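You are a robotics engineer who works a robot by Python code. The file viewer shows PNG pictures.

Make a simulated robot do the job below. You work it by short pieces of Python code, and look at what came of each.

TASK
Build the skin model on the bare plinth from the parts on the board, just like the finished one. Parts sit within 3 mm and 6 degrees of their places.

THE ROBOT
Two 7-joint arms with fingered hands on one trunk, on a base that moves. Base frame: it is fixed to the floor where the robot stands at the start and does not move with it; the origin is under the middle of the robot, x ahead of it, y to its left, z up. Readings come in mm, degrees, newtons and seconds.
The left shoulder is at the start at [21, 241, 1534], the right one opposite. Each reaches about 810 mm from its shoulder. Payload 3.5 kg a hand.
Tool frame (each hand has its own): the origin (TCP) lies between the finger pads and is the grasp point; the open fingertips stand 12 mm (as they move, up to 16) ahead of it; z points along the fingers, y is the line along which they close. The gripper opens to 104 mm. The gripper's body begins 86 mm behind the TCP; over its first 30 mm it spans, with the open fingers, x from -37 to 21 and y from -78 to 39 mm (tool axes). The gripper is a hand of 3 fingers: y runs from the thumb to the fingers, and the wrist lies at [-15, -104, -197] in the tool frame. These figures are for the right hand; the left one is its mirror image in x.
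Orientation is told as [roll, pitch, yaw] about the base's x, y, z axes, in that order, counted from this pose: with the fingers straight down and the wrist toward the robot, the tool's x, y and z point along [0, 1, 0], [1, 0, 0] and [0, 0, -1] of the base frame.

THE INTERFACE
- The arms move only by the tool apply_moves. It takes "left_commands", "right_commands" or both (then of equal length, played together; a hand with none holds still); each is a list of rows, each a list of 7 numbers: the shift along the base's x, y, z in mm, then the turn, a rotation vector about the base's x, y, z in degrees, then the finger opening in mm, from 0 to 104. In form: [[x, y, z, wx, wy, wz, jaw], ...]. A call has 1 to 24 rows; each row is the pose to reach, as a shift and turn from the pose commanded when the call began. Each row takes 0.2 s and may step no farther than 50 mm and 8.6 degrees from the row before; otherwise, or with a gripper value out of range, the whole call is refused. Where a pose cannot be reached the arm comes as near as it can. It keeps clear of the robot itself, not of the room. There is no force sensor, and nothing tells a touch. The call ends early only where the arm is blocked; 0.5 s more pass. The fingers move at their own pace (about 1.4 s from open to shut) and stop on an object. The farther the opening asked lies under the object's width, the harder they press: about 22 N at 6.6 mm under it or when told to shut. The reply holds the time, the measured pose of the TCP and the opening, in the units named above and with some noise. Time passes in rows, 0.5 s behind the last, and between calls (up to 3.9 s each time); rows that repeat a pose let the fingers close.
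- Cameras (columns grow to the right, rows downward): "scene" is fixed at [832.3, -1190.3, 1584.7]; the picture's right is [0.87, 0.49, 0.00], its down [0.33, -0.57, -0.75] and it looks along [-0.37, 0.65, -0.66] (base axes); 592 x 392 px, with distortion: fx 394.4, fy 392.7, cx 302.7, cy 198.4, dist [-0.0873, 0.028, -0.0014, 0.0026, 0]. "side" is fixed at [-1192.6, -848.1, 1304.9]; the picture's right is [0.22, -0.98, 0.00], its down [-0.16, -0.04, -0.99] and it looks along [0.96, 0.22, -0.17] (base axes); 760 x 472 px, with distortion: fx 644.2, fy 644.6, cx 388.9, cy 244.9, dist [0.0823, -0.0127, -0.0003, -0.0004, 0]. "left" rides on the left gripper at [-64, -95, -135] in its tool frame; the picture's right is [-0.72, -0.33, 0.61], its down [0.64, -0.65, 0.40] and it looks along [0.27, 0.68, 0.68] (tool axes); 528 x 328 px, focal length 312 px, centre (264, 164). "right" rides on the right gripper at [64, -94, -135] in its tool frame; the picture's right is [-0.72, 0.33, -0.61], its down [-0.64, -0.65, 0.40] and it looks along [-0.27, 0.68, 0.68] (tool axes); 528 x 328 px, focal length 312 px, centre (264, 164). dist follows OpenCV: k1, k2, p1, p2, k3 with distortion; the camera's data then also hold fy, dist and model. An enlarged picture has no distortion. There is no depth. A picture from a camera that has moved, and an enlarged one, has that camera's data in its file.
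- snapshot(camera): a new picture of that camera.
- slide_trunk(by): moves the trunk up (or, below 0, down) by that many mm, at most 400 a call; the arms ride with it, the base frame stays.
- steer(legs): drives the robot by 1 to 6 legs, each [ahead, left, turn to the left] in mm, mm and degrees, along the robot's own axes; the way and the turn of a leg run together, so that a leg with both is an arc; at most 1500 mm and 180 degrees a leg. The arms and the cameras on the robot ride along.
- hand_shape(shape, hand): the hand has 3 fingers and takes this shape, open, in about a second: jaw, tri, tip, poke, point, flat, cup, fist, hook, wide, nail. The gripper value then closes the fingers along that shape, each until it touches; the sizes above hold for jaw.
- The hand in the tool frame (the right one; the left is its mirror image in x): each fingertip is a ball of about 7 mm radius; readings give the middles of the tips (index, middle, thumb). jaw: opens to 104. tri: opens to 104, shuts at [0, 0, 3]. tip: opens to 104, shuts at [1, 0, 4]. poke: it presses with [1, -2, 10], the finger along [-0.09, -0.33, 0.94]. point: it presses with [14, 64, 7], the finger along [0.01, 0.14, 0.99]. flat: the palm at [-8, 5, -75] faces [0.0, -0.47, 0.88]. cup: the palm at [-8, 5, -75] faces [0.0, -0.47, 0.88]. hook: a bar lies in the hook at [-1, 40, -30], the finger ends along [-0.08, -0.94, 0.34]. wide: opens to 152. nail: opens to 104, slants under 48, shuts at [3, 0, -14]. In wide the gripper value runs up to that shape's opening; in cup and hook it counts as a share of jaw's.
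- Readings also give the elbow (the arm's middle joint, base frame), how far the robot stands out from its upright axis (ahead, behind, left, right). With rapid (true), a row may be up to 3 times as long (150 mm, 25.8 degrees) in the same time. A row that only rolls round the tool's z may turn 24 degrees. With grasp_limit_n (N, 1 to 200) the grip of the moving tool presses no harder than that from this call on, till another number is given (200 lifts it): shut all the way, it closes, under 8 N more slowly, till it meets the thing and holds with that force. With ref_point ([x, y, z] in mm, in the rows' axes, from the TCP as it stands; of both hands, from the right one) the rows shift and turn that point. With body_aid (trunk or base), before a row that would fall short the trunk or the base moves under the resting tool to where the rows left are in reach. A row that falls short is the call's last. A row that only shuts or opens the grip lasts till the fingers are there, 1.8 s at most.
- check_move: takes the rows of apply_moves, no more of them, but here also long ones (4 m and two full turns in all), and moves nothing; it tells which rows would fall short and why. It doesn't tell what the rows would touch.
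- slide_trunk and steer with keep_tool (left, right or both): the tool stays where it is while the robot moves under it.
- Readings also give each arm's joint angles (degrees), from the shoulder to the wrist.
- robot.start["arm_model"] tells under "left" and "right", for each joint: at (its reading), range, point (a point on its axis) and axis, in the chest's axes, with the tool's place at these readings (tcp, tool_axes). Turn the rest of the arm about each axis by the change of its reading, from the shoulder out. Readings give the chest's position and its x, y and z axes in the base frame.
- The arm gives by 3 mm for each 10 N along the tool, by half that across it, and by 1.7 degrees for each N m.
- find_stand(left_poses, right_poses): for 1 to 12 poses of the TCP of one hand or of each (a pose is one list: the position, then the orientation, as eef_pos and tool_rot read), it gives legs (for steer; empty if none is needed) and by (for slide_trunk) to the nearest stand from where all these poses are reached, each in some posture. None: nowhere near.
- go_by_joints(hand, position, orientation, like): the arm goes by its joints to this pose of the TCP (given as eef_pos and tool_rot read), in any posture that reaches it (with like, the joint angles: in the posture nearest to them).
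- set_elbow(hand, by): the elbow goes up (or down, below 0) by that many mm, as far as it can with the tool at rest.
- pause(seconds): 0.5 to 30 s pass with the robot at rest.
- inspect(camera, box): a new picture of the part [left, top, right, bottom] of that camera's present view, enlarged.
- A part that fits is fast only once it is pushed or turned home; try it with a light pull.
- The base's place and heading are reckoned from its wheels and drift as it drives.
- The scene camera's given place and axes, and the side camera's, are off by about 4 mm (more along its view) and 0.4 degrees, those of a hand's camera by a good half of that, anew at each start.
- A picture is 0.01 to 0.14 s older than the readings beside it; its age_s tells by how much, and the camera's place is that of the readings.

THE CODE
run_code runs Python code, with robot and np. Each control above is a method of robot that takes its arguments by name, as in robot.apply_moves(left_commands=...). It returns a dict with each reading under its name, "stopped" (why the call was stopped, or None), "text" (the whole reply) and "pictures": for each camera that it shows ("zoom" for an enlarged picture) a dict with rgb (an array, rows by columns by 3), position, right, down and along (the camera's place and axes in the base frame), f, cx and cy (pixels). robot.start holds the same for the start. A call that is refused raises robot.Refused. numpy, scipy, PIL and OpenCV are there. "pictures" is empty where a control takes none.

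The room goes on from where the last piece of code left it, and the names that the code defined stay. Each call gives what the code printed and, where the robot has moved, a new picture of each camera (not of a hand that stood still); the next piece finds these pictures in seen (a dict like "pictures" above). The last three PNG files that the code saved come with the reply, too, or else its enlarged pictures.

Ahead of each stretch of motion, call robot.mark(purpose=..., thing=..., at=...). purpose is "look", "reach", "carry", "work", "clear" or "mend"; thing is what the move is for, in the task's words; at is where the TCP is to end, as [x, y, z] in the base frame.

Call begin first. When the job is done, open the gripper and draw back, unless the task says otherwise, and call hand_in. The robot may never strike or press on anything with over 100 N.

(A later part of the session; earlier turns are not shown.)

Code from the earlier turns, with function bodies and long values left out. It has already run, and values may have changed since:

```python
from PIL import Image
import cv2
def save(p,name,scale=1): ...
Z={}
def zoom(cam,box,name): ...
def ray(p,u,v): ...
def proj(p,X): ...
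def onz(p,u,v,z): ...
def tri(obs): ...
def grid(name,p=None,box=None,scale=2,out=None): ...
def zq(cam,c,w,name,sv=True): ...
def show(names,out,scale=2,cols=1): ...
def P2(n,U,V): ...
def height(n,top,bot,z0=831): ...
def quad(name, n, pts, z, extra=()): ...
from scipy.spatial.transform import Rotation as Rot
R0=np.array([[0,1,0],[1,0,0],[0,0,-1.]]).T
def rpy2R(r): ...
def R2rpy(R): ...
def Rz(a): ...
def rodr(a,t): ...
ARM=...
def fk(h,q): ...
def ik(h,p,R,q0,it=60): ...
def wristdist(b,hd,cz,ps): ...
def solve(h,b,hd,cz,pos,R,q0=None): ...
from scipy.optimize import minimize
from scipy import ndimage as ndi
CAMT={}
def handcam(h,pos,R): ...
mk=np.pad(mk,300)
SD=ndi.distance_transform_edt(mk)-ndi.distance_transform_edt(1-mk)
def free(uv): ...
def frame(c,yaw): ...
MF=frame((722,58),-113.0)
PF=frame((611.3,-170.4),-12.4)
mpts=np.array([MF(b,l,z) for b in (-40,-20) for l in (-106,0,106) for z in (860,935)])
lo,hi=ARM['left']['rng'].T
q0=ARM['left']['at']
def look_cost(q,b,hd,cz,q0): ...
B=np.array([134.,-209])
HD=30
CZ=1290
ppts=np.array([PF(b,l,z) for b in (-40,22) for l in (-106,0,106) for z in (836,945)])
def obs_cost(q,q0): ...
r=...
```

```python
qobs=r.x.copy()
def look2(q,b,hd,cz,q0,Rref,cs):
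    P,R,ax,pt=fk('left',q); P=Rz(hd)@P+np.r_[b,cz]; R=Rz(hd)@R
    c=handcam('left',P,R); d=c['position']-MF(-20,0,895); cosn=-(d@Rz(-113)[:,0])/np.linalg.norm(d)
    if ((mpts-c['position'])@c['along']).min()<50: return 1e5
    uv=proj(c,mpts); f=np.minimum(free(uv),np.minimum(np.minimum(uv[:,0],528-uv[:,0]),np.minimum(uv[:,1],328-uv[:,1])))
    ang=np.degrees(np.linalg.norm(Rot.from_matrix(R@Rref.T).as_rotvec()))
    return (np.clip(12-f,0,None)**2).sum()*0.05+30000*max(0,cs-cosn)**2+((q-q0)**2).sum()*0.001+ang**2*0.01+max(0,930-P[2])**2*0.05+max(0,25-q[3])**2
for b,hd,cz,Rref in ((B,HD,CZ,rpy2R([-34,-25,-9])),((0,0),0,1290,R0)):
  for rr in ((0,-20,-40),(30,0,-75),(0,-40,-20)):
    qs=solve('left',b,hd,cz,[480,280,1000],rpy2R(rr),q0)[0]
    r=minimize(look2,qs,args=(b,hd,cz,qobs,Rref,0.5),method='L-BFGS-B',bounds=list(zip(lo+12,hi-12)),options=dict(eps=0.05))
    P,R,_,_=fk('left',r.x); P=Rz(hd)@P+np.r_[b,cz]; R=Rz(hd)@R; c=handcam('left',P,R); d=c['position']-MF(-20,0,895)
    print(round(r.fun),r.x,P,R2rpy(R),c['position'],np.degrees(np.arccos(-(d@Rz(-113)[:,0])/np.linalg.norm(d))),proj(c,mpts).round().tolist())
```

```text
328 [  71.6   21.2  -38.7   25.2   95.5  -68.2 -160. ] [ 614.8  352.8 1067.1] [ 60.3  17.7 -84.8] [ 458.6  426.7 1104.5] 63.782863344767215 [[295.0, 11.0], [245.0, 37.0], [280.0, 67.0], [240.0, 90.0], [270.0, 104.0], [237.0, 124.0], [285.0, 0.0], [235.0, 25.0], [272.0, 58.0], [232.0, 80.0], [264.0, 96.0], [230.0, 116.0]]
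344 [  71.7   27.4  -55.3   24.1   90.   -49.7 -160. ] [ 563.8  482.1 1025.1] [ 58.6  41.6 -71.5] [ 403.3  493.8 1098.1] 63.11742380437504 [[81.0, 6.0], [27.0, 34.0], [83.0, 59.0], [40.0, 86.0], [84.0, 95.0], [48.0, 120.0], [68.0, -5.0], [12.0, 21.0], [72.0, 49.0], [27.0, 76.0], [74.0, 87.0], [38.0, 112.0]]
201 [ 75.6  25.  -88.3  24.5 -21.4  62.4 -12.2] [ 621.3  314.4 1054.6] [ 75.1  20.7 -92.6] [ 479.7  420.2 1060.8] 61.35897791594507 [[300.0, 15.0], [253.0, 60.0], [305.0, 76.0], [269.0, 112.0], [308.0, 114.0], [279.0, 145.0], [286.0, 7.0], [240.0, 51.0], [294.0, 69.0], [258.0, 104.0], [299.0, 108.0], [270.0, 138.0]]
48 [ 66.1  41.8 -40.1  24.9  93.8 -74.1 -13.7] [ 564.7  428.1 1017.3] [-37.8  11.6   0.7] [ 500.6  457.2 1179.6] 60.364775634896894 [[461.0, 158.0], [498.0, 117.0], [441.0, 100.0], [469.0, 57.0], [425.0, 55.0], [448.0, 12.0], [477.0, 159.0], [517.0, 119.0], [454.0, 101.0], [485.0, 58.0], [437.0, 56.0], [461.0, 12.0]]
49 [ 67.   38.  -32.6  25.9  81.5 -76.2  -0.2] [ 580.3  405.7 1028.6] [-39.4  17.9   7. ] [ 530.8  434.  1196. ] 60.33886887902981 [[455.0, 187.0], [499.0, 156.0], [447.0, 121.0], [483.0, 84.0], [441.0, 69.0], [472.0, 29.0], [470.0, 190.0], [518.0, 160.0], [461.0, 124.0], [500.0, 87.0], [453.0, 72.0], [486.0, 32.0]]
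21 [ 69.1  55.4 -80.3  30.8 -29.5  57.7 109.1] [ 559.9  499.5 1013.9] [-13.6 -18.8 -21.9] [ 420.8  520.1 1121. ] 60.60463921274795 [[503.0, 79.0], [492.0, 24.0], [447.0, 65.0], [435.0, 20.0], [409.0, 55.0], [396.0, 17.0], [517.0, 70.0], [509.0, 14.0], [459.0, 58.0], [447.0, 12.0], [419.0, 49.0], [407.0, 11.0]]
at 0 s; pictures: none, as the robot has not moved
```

```python
def look3(q):
    P,R,ax,pt=fk('left',q); P=P+[0,0,1535]
    c=handcam('left',P,R); d=c['position']-MF(-20,0,895); cosn=-(d@Rz(-113)[:,0])/np.linalg.norm(d[:2])
    if ((mpts-c['position'])@c['along']).min()<50: return 1e5
    uv=proj(c,mpts); f=np.minimum(free(uv),np.minimum(np.minimum(uv[:,0],528-uv[:,0]),np.minimum(uv[:,1],328-uv[:,1])))
    ang=np.degrees(np.linalg.norm(Rot.from_matrix(R@R0.T).as_rotvec()))
    return (np.clip(15-f,0,None)**2).sum()*0.05+30000*max(0,0.56-cosn)**2+((q-q0)**2).sum()*0.001+ang**2*0.01+max(0,32-q[3])**2+((P-[283,-12,1068])**2).sum()*1e-4
for rr in ((0,-20,-40),(-20,0,-20),(-20,20,0)):
    qs=solve('left',(0,0),0,1535,[500,380,1150],rpy2R(rr),q0)[0]
    r=minimize(look3,qs,method='L-BFGS-B',bounds=list(zip(lo+12,hi-12)),options=dict(eps=0.05))
    P,R,_,_=fk('left',r.x); P=P+[0,0,1535]; c=handcam('left',P,R); d=c['position']-MF(-20,0,895)
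    print(round(r.fun),r.x,P,R2rpy(R),c['position'],np.degrees(np.arccos(-(d@Rz(-113)[:,0])/np.linalg.norm(d[:2]))),proj(c,mpts).round().tolist())

# ---- motion helpers
from scipy.spatial.transform import Slerp
CMD={h:[np.array(robot.start[h+'_eef_pos'],float),rpy2R(robot.start[h+'_tool_rot']),104.] for h in ('left','right')}
LAST=dict(robot.start)
def rotang(A,B): return np.degrees(np.linalg.norm(Rot.from_matrix(A@B.T).as_rotvec()))
def plan(start,wps,vmax=44,wmax=8.0,blend=35,ease=True,n=None):
    """start/wps: [pos,R,jaw]; returns a list of poses, one a row, with rounded corners and eased ends"""
    K=[start]+[list(w) for w in wps]
    L=[max(np.linalg.norm(np.array(b[0])-a[0])/vmax,rotang(b[1],a[1])/wmax,1e-3) for a,b in zip(K,K[1:])]
    S=np.r_[0,np.cumsum(L)]; T=S[-1]; s=np.linspace(0,T,max(60,int(T*40)))
    P=np.stack([np.interp(s,S,[k[0][i] for k in K]) for i in range(3)],1); J=np.interp(s,S,[k[2] for k in K])
    Q=Slerp(S,Rot.from_matrix([k[1] for k in K]))(np.clip(s,0,T)).as_quat()
    for i in range(1,len(Q)):
        if Q[i]@Q[i-1]<0: Q[i]*=-1
    if len(K)>2 and blend>0:
        w=int(min(blend/vmax/(s[1]-s[0]),len(s)//3))
        if w>0:
            def sm(A):
                E=np.vstack([2*A[0]-A[w:0:-1],A,2*A[-1]-A[-2:-w-2:-1]]); k=np.hanning(2*w+3)[1:-1]; k/=k.sum()
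                return np.stack([np.convolve(E[:,i],k,'valid') for i in range(A.shape[1])],1)
            P=sm(P);Q=sm(Q)
    e=1.5 if ease else 0
    N=n or max(1,int(np.ceil(T+e)))
    u=np.linspace(0,N,N*20+1); v=np.minimum(1,np.minimum(u,N-u)/e+0.05) if ease else np.ones_like(u)
    c=np.r_[0,np.cumsum((v[1:]+v[:-1])/2)]; c=c/c[-1]*T; ss=c[20::20]
    out=[]
    for x in ss:
        q=np.array([np.interp(x,s,Q[:,i]) for i in range(4)])
        out.append([np.array([np.interp(x,s,P[:,i]) for i in range(3)]),Rot.from_quat(q/np.linalg.norm(q)).as_matrix(),float(np.interp(x,s,J))])
    out[-1]=[np.array(K[-1][0],float),K[-1][1],float(K[-1][2])]
    return out
def rows(base,poses): return [[float(x) for x in np.r_[p[0]-base[0],np.degrees(Rot.from_matrix(p[1]@base[1].T).as_rotvec()),np.clip(p[2],0,104)]] for p in poses]
def state(r,hs=('right',)):
    for h in hs:
        if h+'_eef_pos' in r: print(h,'pos',r[h+'_eef_pos'],'rpy',r[h+'_tool_rot'],'grip',r[h+'_grip_width'],'q',r[h+'_joint angles'],'| off',np.array(r[h+'_eef_pos'])-CMD[h][0],'t',r['time_s'])
def play(left=None,right=None,quiet=False,**kw):
    global LAST
    D={h:list(p) for h,p in (('left',left),('right',right)) if p is not None}
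    N=max(len(p) for p in D.values())
    for p in D.values(): p+= [p[-1]]*(N-len(p))
    nch=int(np.ceil(N/24)); cuts=np.linspace(0,N,nch+1).round().astype(int)
    for a,b in zip(cuts,cuts[1:]):
        r=robot.apply_moves(**{h+'_commands':rows(CMD[h],p[a:b]) for h,p in D.items()},**kw)
        for h,p in D.items(): CMD[h]=list(p[b-1])
        LAST=r
        if r['stopped']:
            print('STOPPED',r['stopped']); print(r['text']); raise RuntimeError('stopped')
    if not quiet: state(r,D.keys())
    return r
def chk(h,poses,base=None):
    idx=np.unique(np.linspace(0,len(poses)-1,min(24,len(poses))).round().astype(int))
    r=robot.check_move(**{h+'_commands':rows(base or CMD[h],[poses[i] for i in idx])}); print(r['text']); return r
pl=plan(CMD['left'],[[P,R,104]]); print(len(pl)); r=chk('left',pl); print(r.keys())
```

```text
80 [  85.3   42.8 -121.3   33.   -33.8   48.8  152. ] [ 573.7  444.7 1213. ] [-15.2   9.1  -5. ] [ 500.9  422.3 1372.5] 56.49785978338038 [[484.0, 145.0], [497.0, 118.0], [456.0, 95.0], [464.0, 65.0], [433.0, 54.0], [437.0, 22.0], [499.0, 141.0], [513.0, 113.0], [469.0, 92.0], [478.0, 60.0], [444.0, 51.0], [450.0, 18.0]]
53 [ 68.   22.3 -34.2  33.   43.2 -71.6  21.5] [ 634.5  330.7 1239.9] [-11.8  16.1  18.4] [ 597.6  279.3 1405. ] 56.08911797253597 [[477.0, 233.0], [493.0, 225.0], [480.0, 165.0], [494.0, 147.0], [482.0, 104.0], [496.0, 79.0], [494.0, 235.0], [512.0, 227.0], [495.0, 166.0], [513.0, 148.0], [497.0, 105.0], [513.0, 79.0]]
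52 [ 67.2  22.8 -32.2  32.7  43.9 -70.6  17.3] [ 633.7  336.6 1236.8] [-12.7  15.3  15.9] [ 591.8  288.4 1401.7] 56.06337288051943 [[478.0, 230.0], [494.0, 221.0], [477.0, 163.0], [491.0, 144.0], [476.0, 104.0], [489.0, 77.0], [495.0, 232.0], [513.0, 223.0], [492.0, 164.0], [509.0, 144.0], [490.0, 104.0], [506.0, 77.0]]
14
every row is in reach
left fingertips at the last pose, as now bent (base frame): [[690.0, 345.0, 1220.0], [685.0, 360.0, 1215.0], [579.0, 320.0, 1250.0]]
dict_keys(['stopped', 'text', 'every row is in reach', 'left fingertips at the last pose, as now bent (base frame)', 'pictures'])
at 0 s; pictures: scene, side
```

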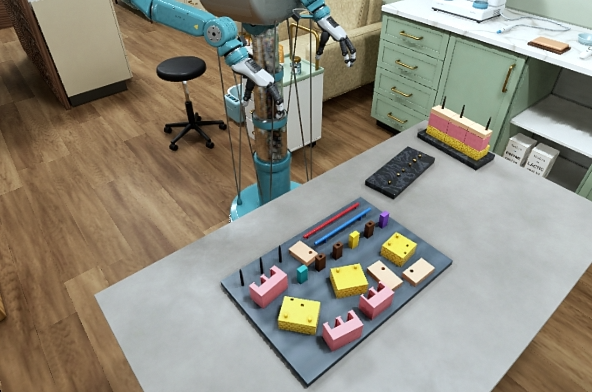

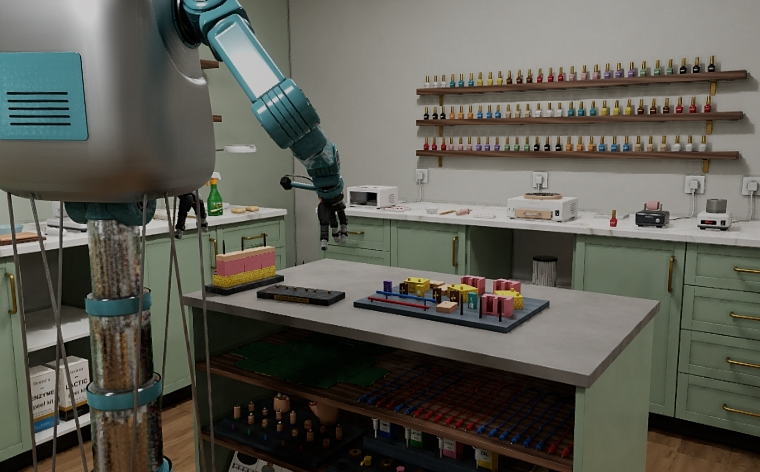

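```python
P=np.array([565,500,1195.]); R=rpy2R([-14,0,-14])
c=handcam('left',P,R); print(c['position'],proj(c,mpts).round().tolist(), solve('left',(0,0),0,1535,P,R)[:3])
pl=plan(CMD['left'],[[P,R,104]]); r=robot.check_move(left_commands=rows(CMD['left'],pl)); print(r['text'])
if 'every row is in reach' in r['text']:
    robot.mark(purpose='look',thing='front of the finished skin model',at=P.tolist())
    r=play(left=pl)
    uv=proj(r['pictures']['left'],mpts); print(uv.min(0),uv.max(0))
    zq('left',(uv.min(0)+uv.max(0))/2,200,'look1'); show(['look1'],'a.png',2.5)
```

```text
[ 465.3  492.3 1340.8] [[501.0, 125.0], [508.0, 91.0], [460.0, 87.0], [462.0, 54.0], [429.0, 58.0], [427.0, 26.0], [514.0, 119.0], [523.0, 84.0], [472.0, 82.0], [474.0, 48.0], [438.0, 53.0], [438.0, 20.0]] (array([ 70.6,  35.5, -26.6,   2. ,  77.5, -65.8, -59.5]), np.float64(20.243163211181482), np.float64(0.0))
left hand would fall short: row 16 (row 16: the arm is stretched; short by 10.0 mm and 0.0 degrees; the last pose is in reach with the trunk moved by -50.0 mm; with body_aid the robot looks for a place from which the rows are in reach)
left fingertips at the last pose, as now bent (base frame): [[620.0, 479.0, 1193.0], [625.0, 494.0, 1188.0], [508.0, 513.0, 1193.0]]
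at 0 s; pictures: scene, side
```

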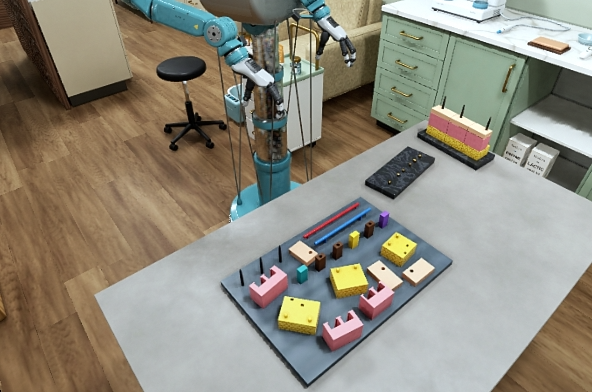

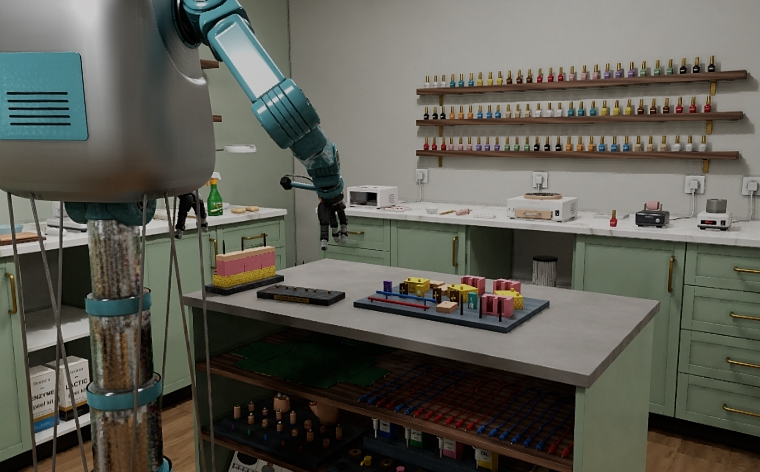

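```python
P=np.array([565,470,1215.]); R=rpy2R([-14,0,-14])
c=handcam('left',P,R); print(c['position'],proj(c,mpts).round().tolist(), solve('left',(0,0),0,1535,P,R)[:3])
pl=plan(CMD['left'],[[P,R,104]]); r=robot.check_move(left_commands=rows(CMD['left'],pl)); print(r['text'])
if 'every row is in reach' in r['text']:
    robot.mark(purpose='look',thing='front of the finished skin model',at=P.tolist())
    r=play(left=pl)
    uv=proj(r['pictures']['left'],mpts); print(uv.min(0),uv.max(0))
    zq('left',(uv.min(0)+uv.max(0))/2,200,'look1'); show(['look1'],'a.png',2.5)
```

```text
[ 465.3  462.3 1360.8] [[487.0, 145.0], [492.0, 114.0], [449.0, 105.0], [449.0, 75.0], [419.0, 75.0], [416.0, 45.0], [500.0, 139.0], [506.0, 108.0], [460.0, 100.0], [461.0, 69.0], [428.0, 70.0], [427.0, 40.0]] (array([ 57.4,  42.7, -30.1,  33.2,  81.3, -66.2, -38.6]), np.float64(0.01473603312194846), np.float64(31.196059495445603))
every row is in reach
left fingertips at the last pose, as now bent (base frame): [[620.0, 449.0, 1213.0], [625.0, 464.0, 1208.0], [508.0, 483.0, 1213.0]]
left pos [563.3, 468.5, 1215.5] rpy [-14.2, -0.4, -14.3] grip 103.6 q [55.5, 42.2, -24.4, 35.2, 77.2, -67.9, -38.4] | off [-1.7 -1.5  0.5] t 3.6
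Traceback (most recent call last):
  File "code22", line 8, in <module>
    uv=proj(r['pictures']['left'],mpts); print(uv.min(0),uv.max(0))
            ~~~~~~~~~~~~~^^^^^^^^
KeyError: 'left'
at 4 s; pictures: scene, left, side
```

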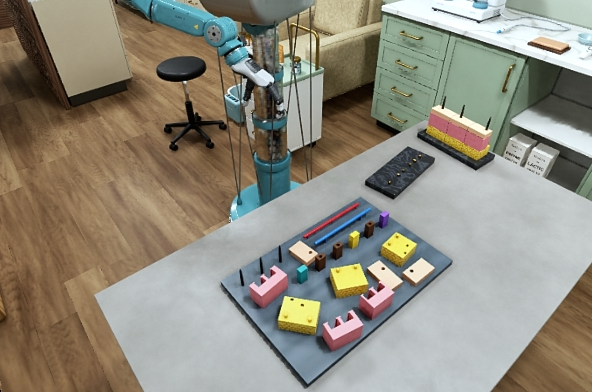

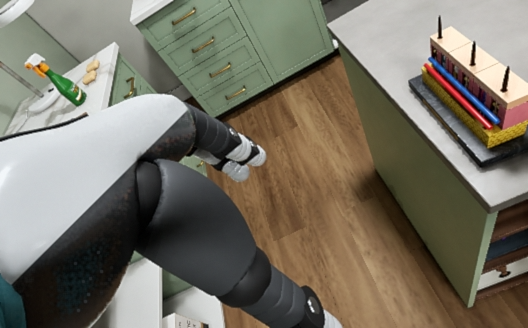

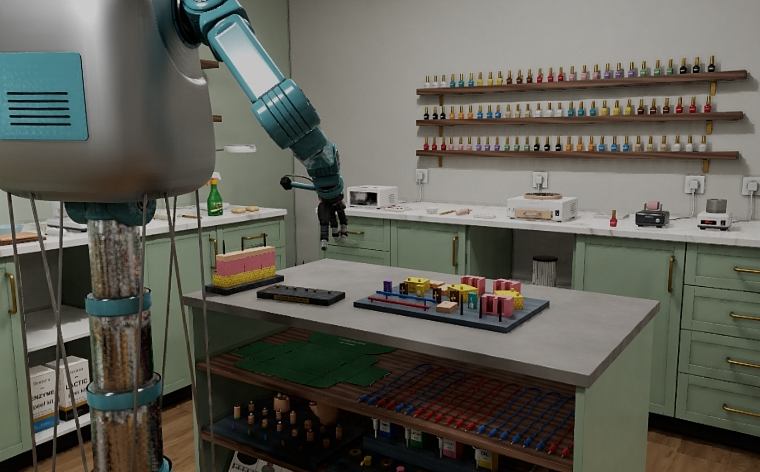

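```python
print(r['text'])
zq('left',(470,90),190,'look1'); zq('left',(455,72),88,'look2'); zq('left',(487,108),88,'look3')
show(['look1'],'a.png',2.5);show(['look2'],'b.png',2.5);show(['look3'],'c.png',2.5)
p=seen['left']; R=rpy2R(r['left_tool_rot'])
print((R.T@(p['position']-r['left_eef_pos'])).tolist(),(R.T@np.array([p['right'],p['down'],p['along']]).T).round(4).tolist())
```

```text
time_s: 3.6
left_eef_pos: [563.3, 468.5, 1215.5]
left_tool_rot: [-14.2, -0.4, -14.3]
left_grip_width: 103.6
left_shape: jaw
left_fingertips: [[-6.6, 58.5, 2.3], [11.2, 59.2, 4.0], [-0.7, -59.5, 2.4]]
left_joint angles: [55.5, 42.2, -24.4, 35.2, 77.2, -67.9, -38.4]
left_elbow: [226.5, 434.9, 1425.6]
right_eef_pos: [252.7, -391.4, 1058.6]
right_tool_rot: [0.0, 0.0, 0.1]
right_grip_width: 103.5
right_shape: jaw
right_fingertips: [[6.2, 58.2, 3.4], [-11.2, 59.3, 3.7], [-0.2, -59.5, 2.4]]
right_joint angles: [-42.4, 38.1, 11.4, 118.1, 28.1, -40.2, 13.7]
right_elbow: [-115.1, -433.8, 1342.4]
left joints allow a turn about the tool's z of: [0.0, -100.0]
trunk travel left (down, up): [-628.0, 126.0]
robot x, y, heading: [-2.7, 0.7, -0.1]
stands out: [644.0, 240.0, 615.0, 500.0]
chest position: [1.0, 0.5, 1534.6]
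chest axes: [[1.0, 0.0, -0.0032], [0.0, 1.0, 0.0], [0.0032, 0.0, 1.0]]
[-63.77245075835945, -94.45498029449979, -135.14855242228182] [[-0.7193, 0.6408, 0.2686], [-0.3274, -0.6535, 0.6824], [0.6128, 0.4029, 0.6799]]
at 4 s; pictures: a.png, b.png, c.png
```

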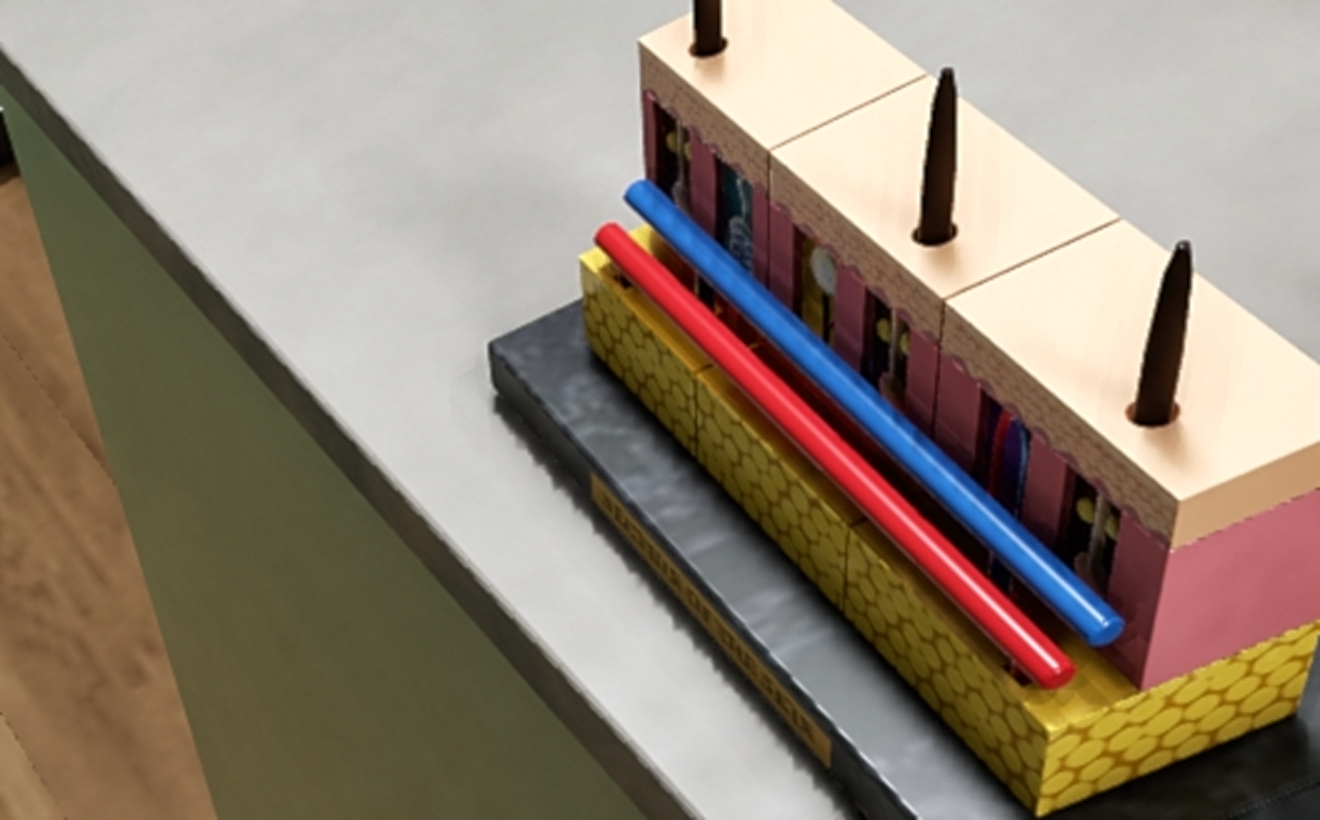

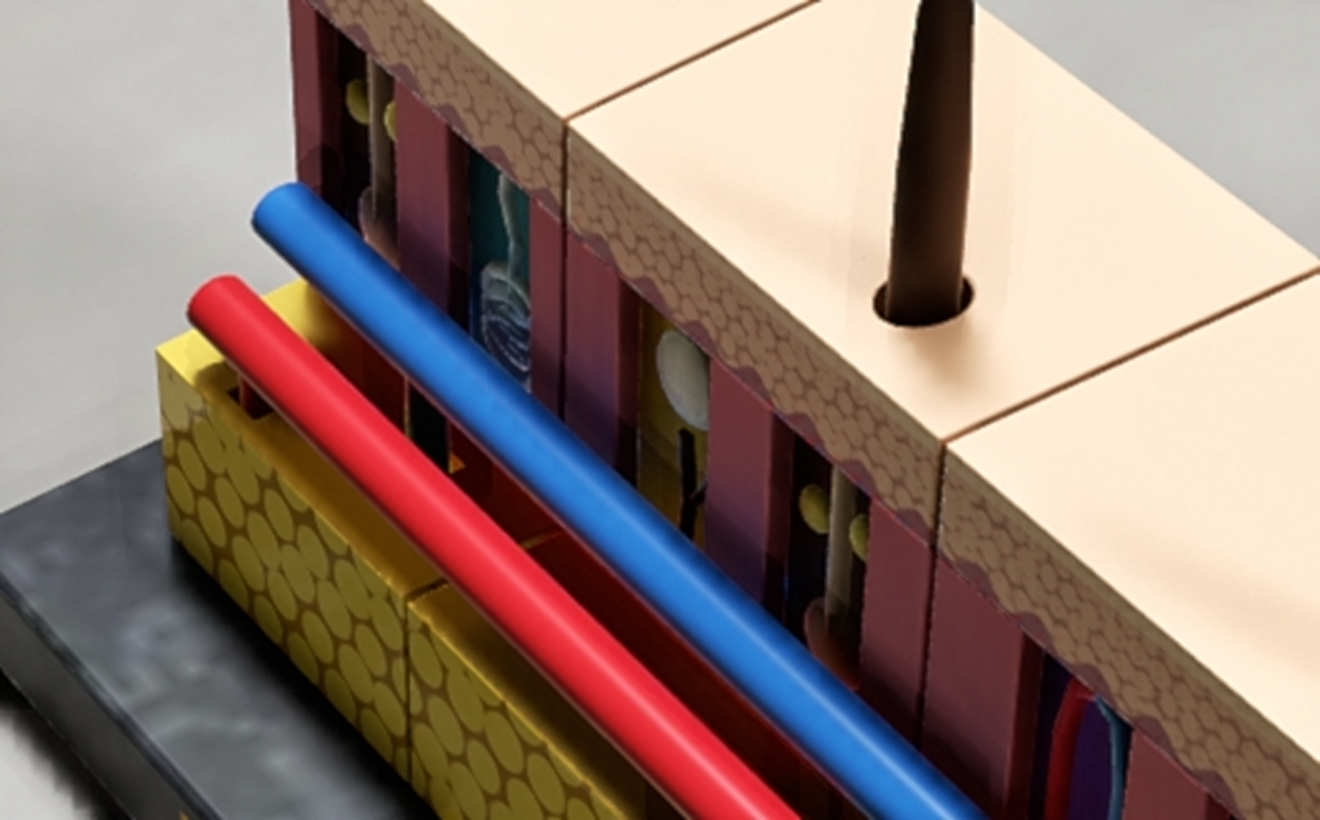

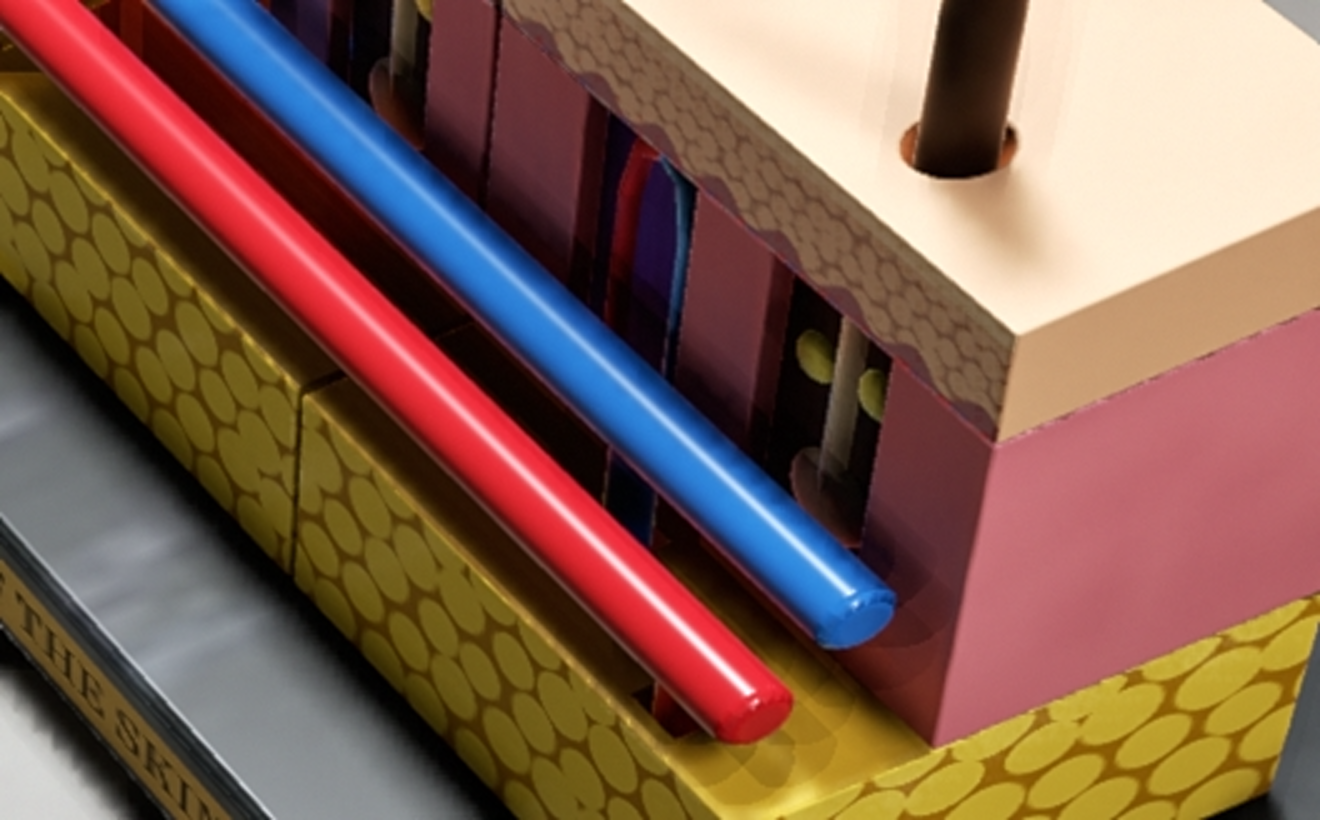

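```python
zq('left',(440,95),100,'look4'); zq('left',(480,140),100,'look5')
CAMT['left']=(np.array([-64,-94.5,-135.]),R.T@np.array([p['right'],p['down'],p['along']]).T)
CAMT['right']=(np.array([64,-94.5,-135.]),CAMT['right'][1])
qL=np.array(LAST['left_joint angles'])
def obs_cost(q,q0):
    P,R,ax,pt=fk('left',q); P=Rz(HD)@P+np.r_[B,CZ]; R=Rz(HD)@R
    c=handcam('left',P,R)
    if ((ppts-c['position'])@c['along']).min()<50: return 1e5
    uv=proj(c,ppts); f=np.minimum(free(uv),np.minimum(np.minimum(uv[:,0],528-uv[:,0]),np.minimum(uv[:,1],328-uv[:,1])))
    ang=rotang(Rz(-HD)@R,CMD['left'][1])
    return (np.clip(22-f,0,None)**2).sum()*0.05+((c['position']-PF(-340,200,1010))**2).sum()*0.02+((q-q0)**2).sum()*0.001+ang**2*0.003+max(0,915-P[2])**2*0.05
r=minimize(obs_cost,qobs,args=(qL,),method='L-BFGS-B',bounds=list(zip(lo+15,hi-15)),options=dict(eps=0.05))
P,R,_,_=fk('left',r.x); P=Rz(HD)@P+np.r_[B,CZ]; R=Rz(HD)@R; c=handcam('left',P,R)
print(round(r.fun),r.x,P,R2rpy(R),c['position'],proj(c,ppts).round().tolist())
print([ (P+R@np.array(v)) for v in ([0,74,11],[0,-68,11],[0,60,-70])])
def pre(P,R): return [Rz(-HD)@(np.array(P)-np.r_[B,0])+[0,0,245],Rz(-HD)@R,104]
Lp=pre(P,R); Rp=pre([630,-470,985],rpy2R([0,0,-30])); print(Lp[0],Rp[0])
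pl=plan(CMD['left'],[Lp]); pr=plan(CMD['right'],[Rp],n=len(pl))
r=robot.check_move(left_commands=rows(CMD['left'],pl),right_commands=rows(CMD['right'],pr)); print(r['text'])
Image.fromarray(np.zeros((8,8,3),np.uint8)).save('n.png')
```

```text
33 [  63.1   45.3 -104.4   94.    32.8   13.2   49.7] [474.7  57.  926.9] [-22.1 -30.5 -16.9] [ 321.8   94.6 1007.4] [[507.0, 115.0], [486.0, 22.0], [429.0, 157.0], [400.0, 65.0], [348.0, 202.0], [310.0, 111.0], [463.0, 112.0], [442.0, 33.0], [396.0, 148.0], [369.0, 70.0], [326.0, 186.0], [292.0, 109.0]]
[array([539.4,  33.1, 955.7]), array([422.4,  68.6, 883.6]), array([ 500.3,   76.8, 1013.2])]
[ 428.1   60.1 1171.9] [ 299. -474. 1230.]
every row is in reach
left fingertips at the last pose, as now bent (base frame): [[458.0, 18.0, 1201.0], [472.0, 25.0, 1195.0], [394.0, 95.0, 1140.0]]
right fingertips at the last pose, as now bent (base frame): [[333.0, -521.0, 1227.0], [319.0, -530.0, 1226.0], [269.0, -423.0, 1228.0]]
at 4 s; pictures: scene, side, n.png
```

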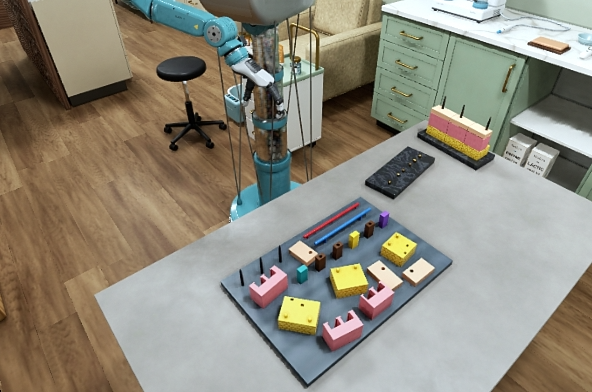

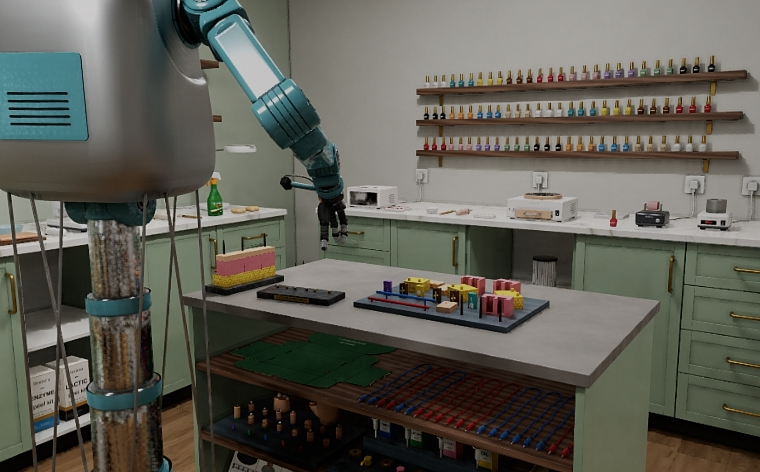

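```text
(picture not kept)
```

```python
robot.mark(purpose='reach',thing='narrow fat block on the board',at=[630,-470,985])
r=play(left=pl,right=pr)
r=robot.steer(legs=[[78.9,-241.0,30.0]]); LAST=r
print(r['text'])
```

```text
left pos [426.9, 61.0, 1174.3] rpy [-21.9, -30.7, -47.0] grip 103.6 q [13.8, 25.9, -26.4, 94.6, 85.8, -46.0, -41.9] | off [-1.2  0.9  2.4] t 6.5
right pos [298.6, -472.9, 1231.4] rpy [0.3, 0.1, -60.1] grip 103.9 q [-11.2, 30.4, 23.1, 134.1, 6.2, -107.2, 51.2] | off [-0.4  1.1  1.4] t 6.5
time_s: 9.0
left_eef_pos: [477.5, 58.2, 1172.8]
left_tool_rot: [-22.0, -30.7, -16.9]
left_grip_width: 103.6
left_shape: jaw
left_fingertips: [[-6.6, 58.5, 2.3], [11.2, 59.2, 4.0], [-0.7, -59.5, 2.4]]
left_joint angles: [13.9, 26.0, -26.4, 94.6, 85.9, -46.1, -41.8]
left_elbow: [52.3, 159.7, 1270.0]
right_eef_pos: [632.1, -468.8, 1231.4]
right_tool_rot: [0.0, 0.0, -30.0]
right_grip_width: 103.9
right_shape: jaw
right_fingertips: [[6.2, 58.2, 3.4], [-11.2, 59.3, 3.7], [-0.2, -59.5, 2.4]]
right_joint angles: [-11.2, 30.4, 23.1, 134.0, 6.2, -107.0, 51.1]
right_elbow: [332.9, -561.6, 1279.0]
trunk travel left (down, up): [-628.0, 126.0]
robot x, y, heading: [135.4, -209.3, 30.0]
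stands out: [487.0, 240.0, 435.0, 547.0]
chest position: [137.9, -208.7, 1533.5]
chest axes: [[0.8656, 0.5007, -0.0032], [-0.5007, 0.8656, -0.0006], [0.0025, 0.0021, 1.0]]
at 9 s; pictures: scene, right, left, side
```

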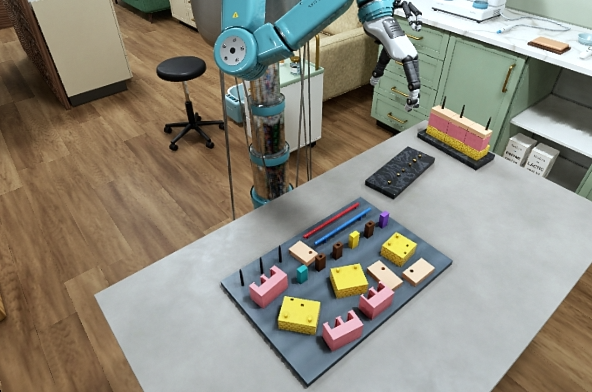

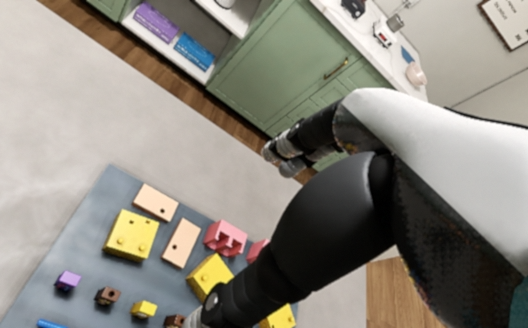

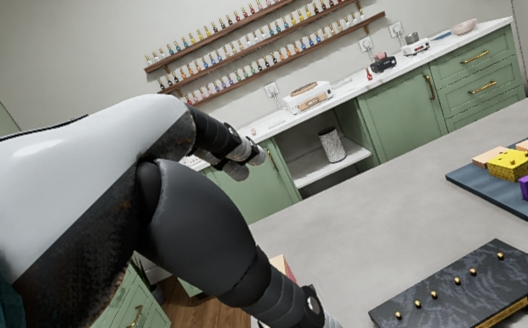

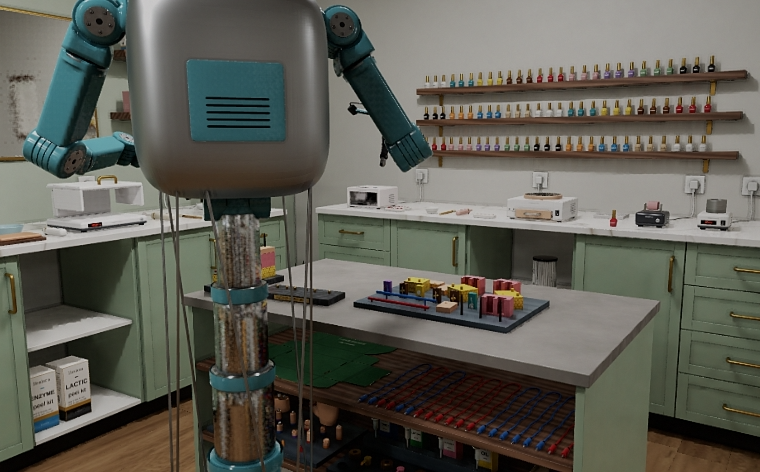

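```python
SHOTS=[]   # calibration pictures
def shot(cam,X,size,name=None,keep=True,full=None):
    f=full or robot.snapshot(camera=cam)['pictures'][cam]
    X=np.array(X,float); d=X-f['position']; uv=proj(f,X)
    z=d@f['along']; w=size/np.linalg.norm(d)*f['f']*(np.linalg.norm(d)/z)**1.5
    W={'scene':592,'side':760}.get(cam,528); w=float(np.clip(w,W/6,W))
    name=name or 'z%d'%len(Z)
    p=zq(cam,uv,w,name); p['cam']=cam; p['name']=name; p['t']=LAST['time_s']
    if cam in('left','right'): p['tcp']=(np.array(LAST[cam+'_eef_pos']),rpy2R(LAST[cam+'_tool_rot']))
    if keep: SHOTS.append(p)
    return p
def mount(h):
    p=robot.snapshot(camera=h)['pictures'][h]; R=rpy2R(LAST[h+'_tool_rot'])
    return R.T@(p['position']-LAST[h+'_eef_pos']),np.degrees(Rot.from_matrix((R.T@np.array([p['right'],p['down'],p['along']]).T)@CAMT[h][1].T).as_rotvec())
np.set_printoptions(precision=2)
print(mount('left'),mount('right'))
shot('right',[745,-545,850],260,'c1'); shot('right',[700,-670,860],240,'c2'); shot('right',[630,-480,860],240,'c3'); shot('left',[611,-170,836],330,'c4'); shot('left',[720,-520,850],260,'c5')
robot.mark(purpose='reach',thing='narrow fat block on the board',at=[632,-469,986])
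r=robot.slide_trunk(by=-245); LAST=r; print(r['text'])
print(mount('left'),mount('right'))
show(['c1','c2','c3','c4'],'a.png',1.4,2)
```

```text
(array([ -66.06,  -94.35, -133.95]), array([-0.01,  0.01, -0.1 ])) (array([  64.67,  -94.38, -136.4 ]), array([ 0.05,  0.04, -0.07]))
time_s: 12.6
left_eef_pos: [477.6, 56.3, 927.7]
left_tool_rot: [-22.0, -30.7, -16.9]
left_grip_width: 103.6
left_shape: jaw
left_fingertips: [[-6.6, 58.5, 2.3], [11.2, 59.2, 4.0], [-0.7, -59.5, 2.4]]
left_joint angles: [13.4, 27.6, -25.7, 100.3, 83.9, -45.0, -39.6]
left_elbow: [52.2, 166.0, 1021.4]
right_eef_pos: [633.4, -469.3, 987.9]
right_tool_rot: [0.2, 0.0, -29.9]
right_grip_width: 103.9
right_shape: jaw
right_fingertips: [[6.2, 58.2, 3.4], [-11.2, 59.3, 3.7], [-0.2, -59.5, 2.4]]
right_joint angles: [-3.5, 14.5, 32.1, 138.1, -3.1, -107.4, 31.7]
right_elbow: [331.6, -483.3, 1000.5]
trunk travel left (down, up): [-383.0, 371.0]
robot x, y, heading: [135.5, -209.4, 30.1]
stands out: [487.0, 240.0, 443.0, 549.0]
chest position: [159.5, -197.0, 1288.9]
chest axes: [[0.8634, 0.4995, -0.0706], [-0.5008, 0.8656, 0.0], [0.0611, 0.0354, 0.9975]]
(array([ -64.36,  -94.13, -135.25]), array([-0.08,  0.09, -0.03])) (array([  64.61,  -93.87, -134.38]), array([ 0.02,  0.02, -0.04]))
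at 13 s; pictures: scene, right, left, side, a.png
```

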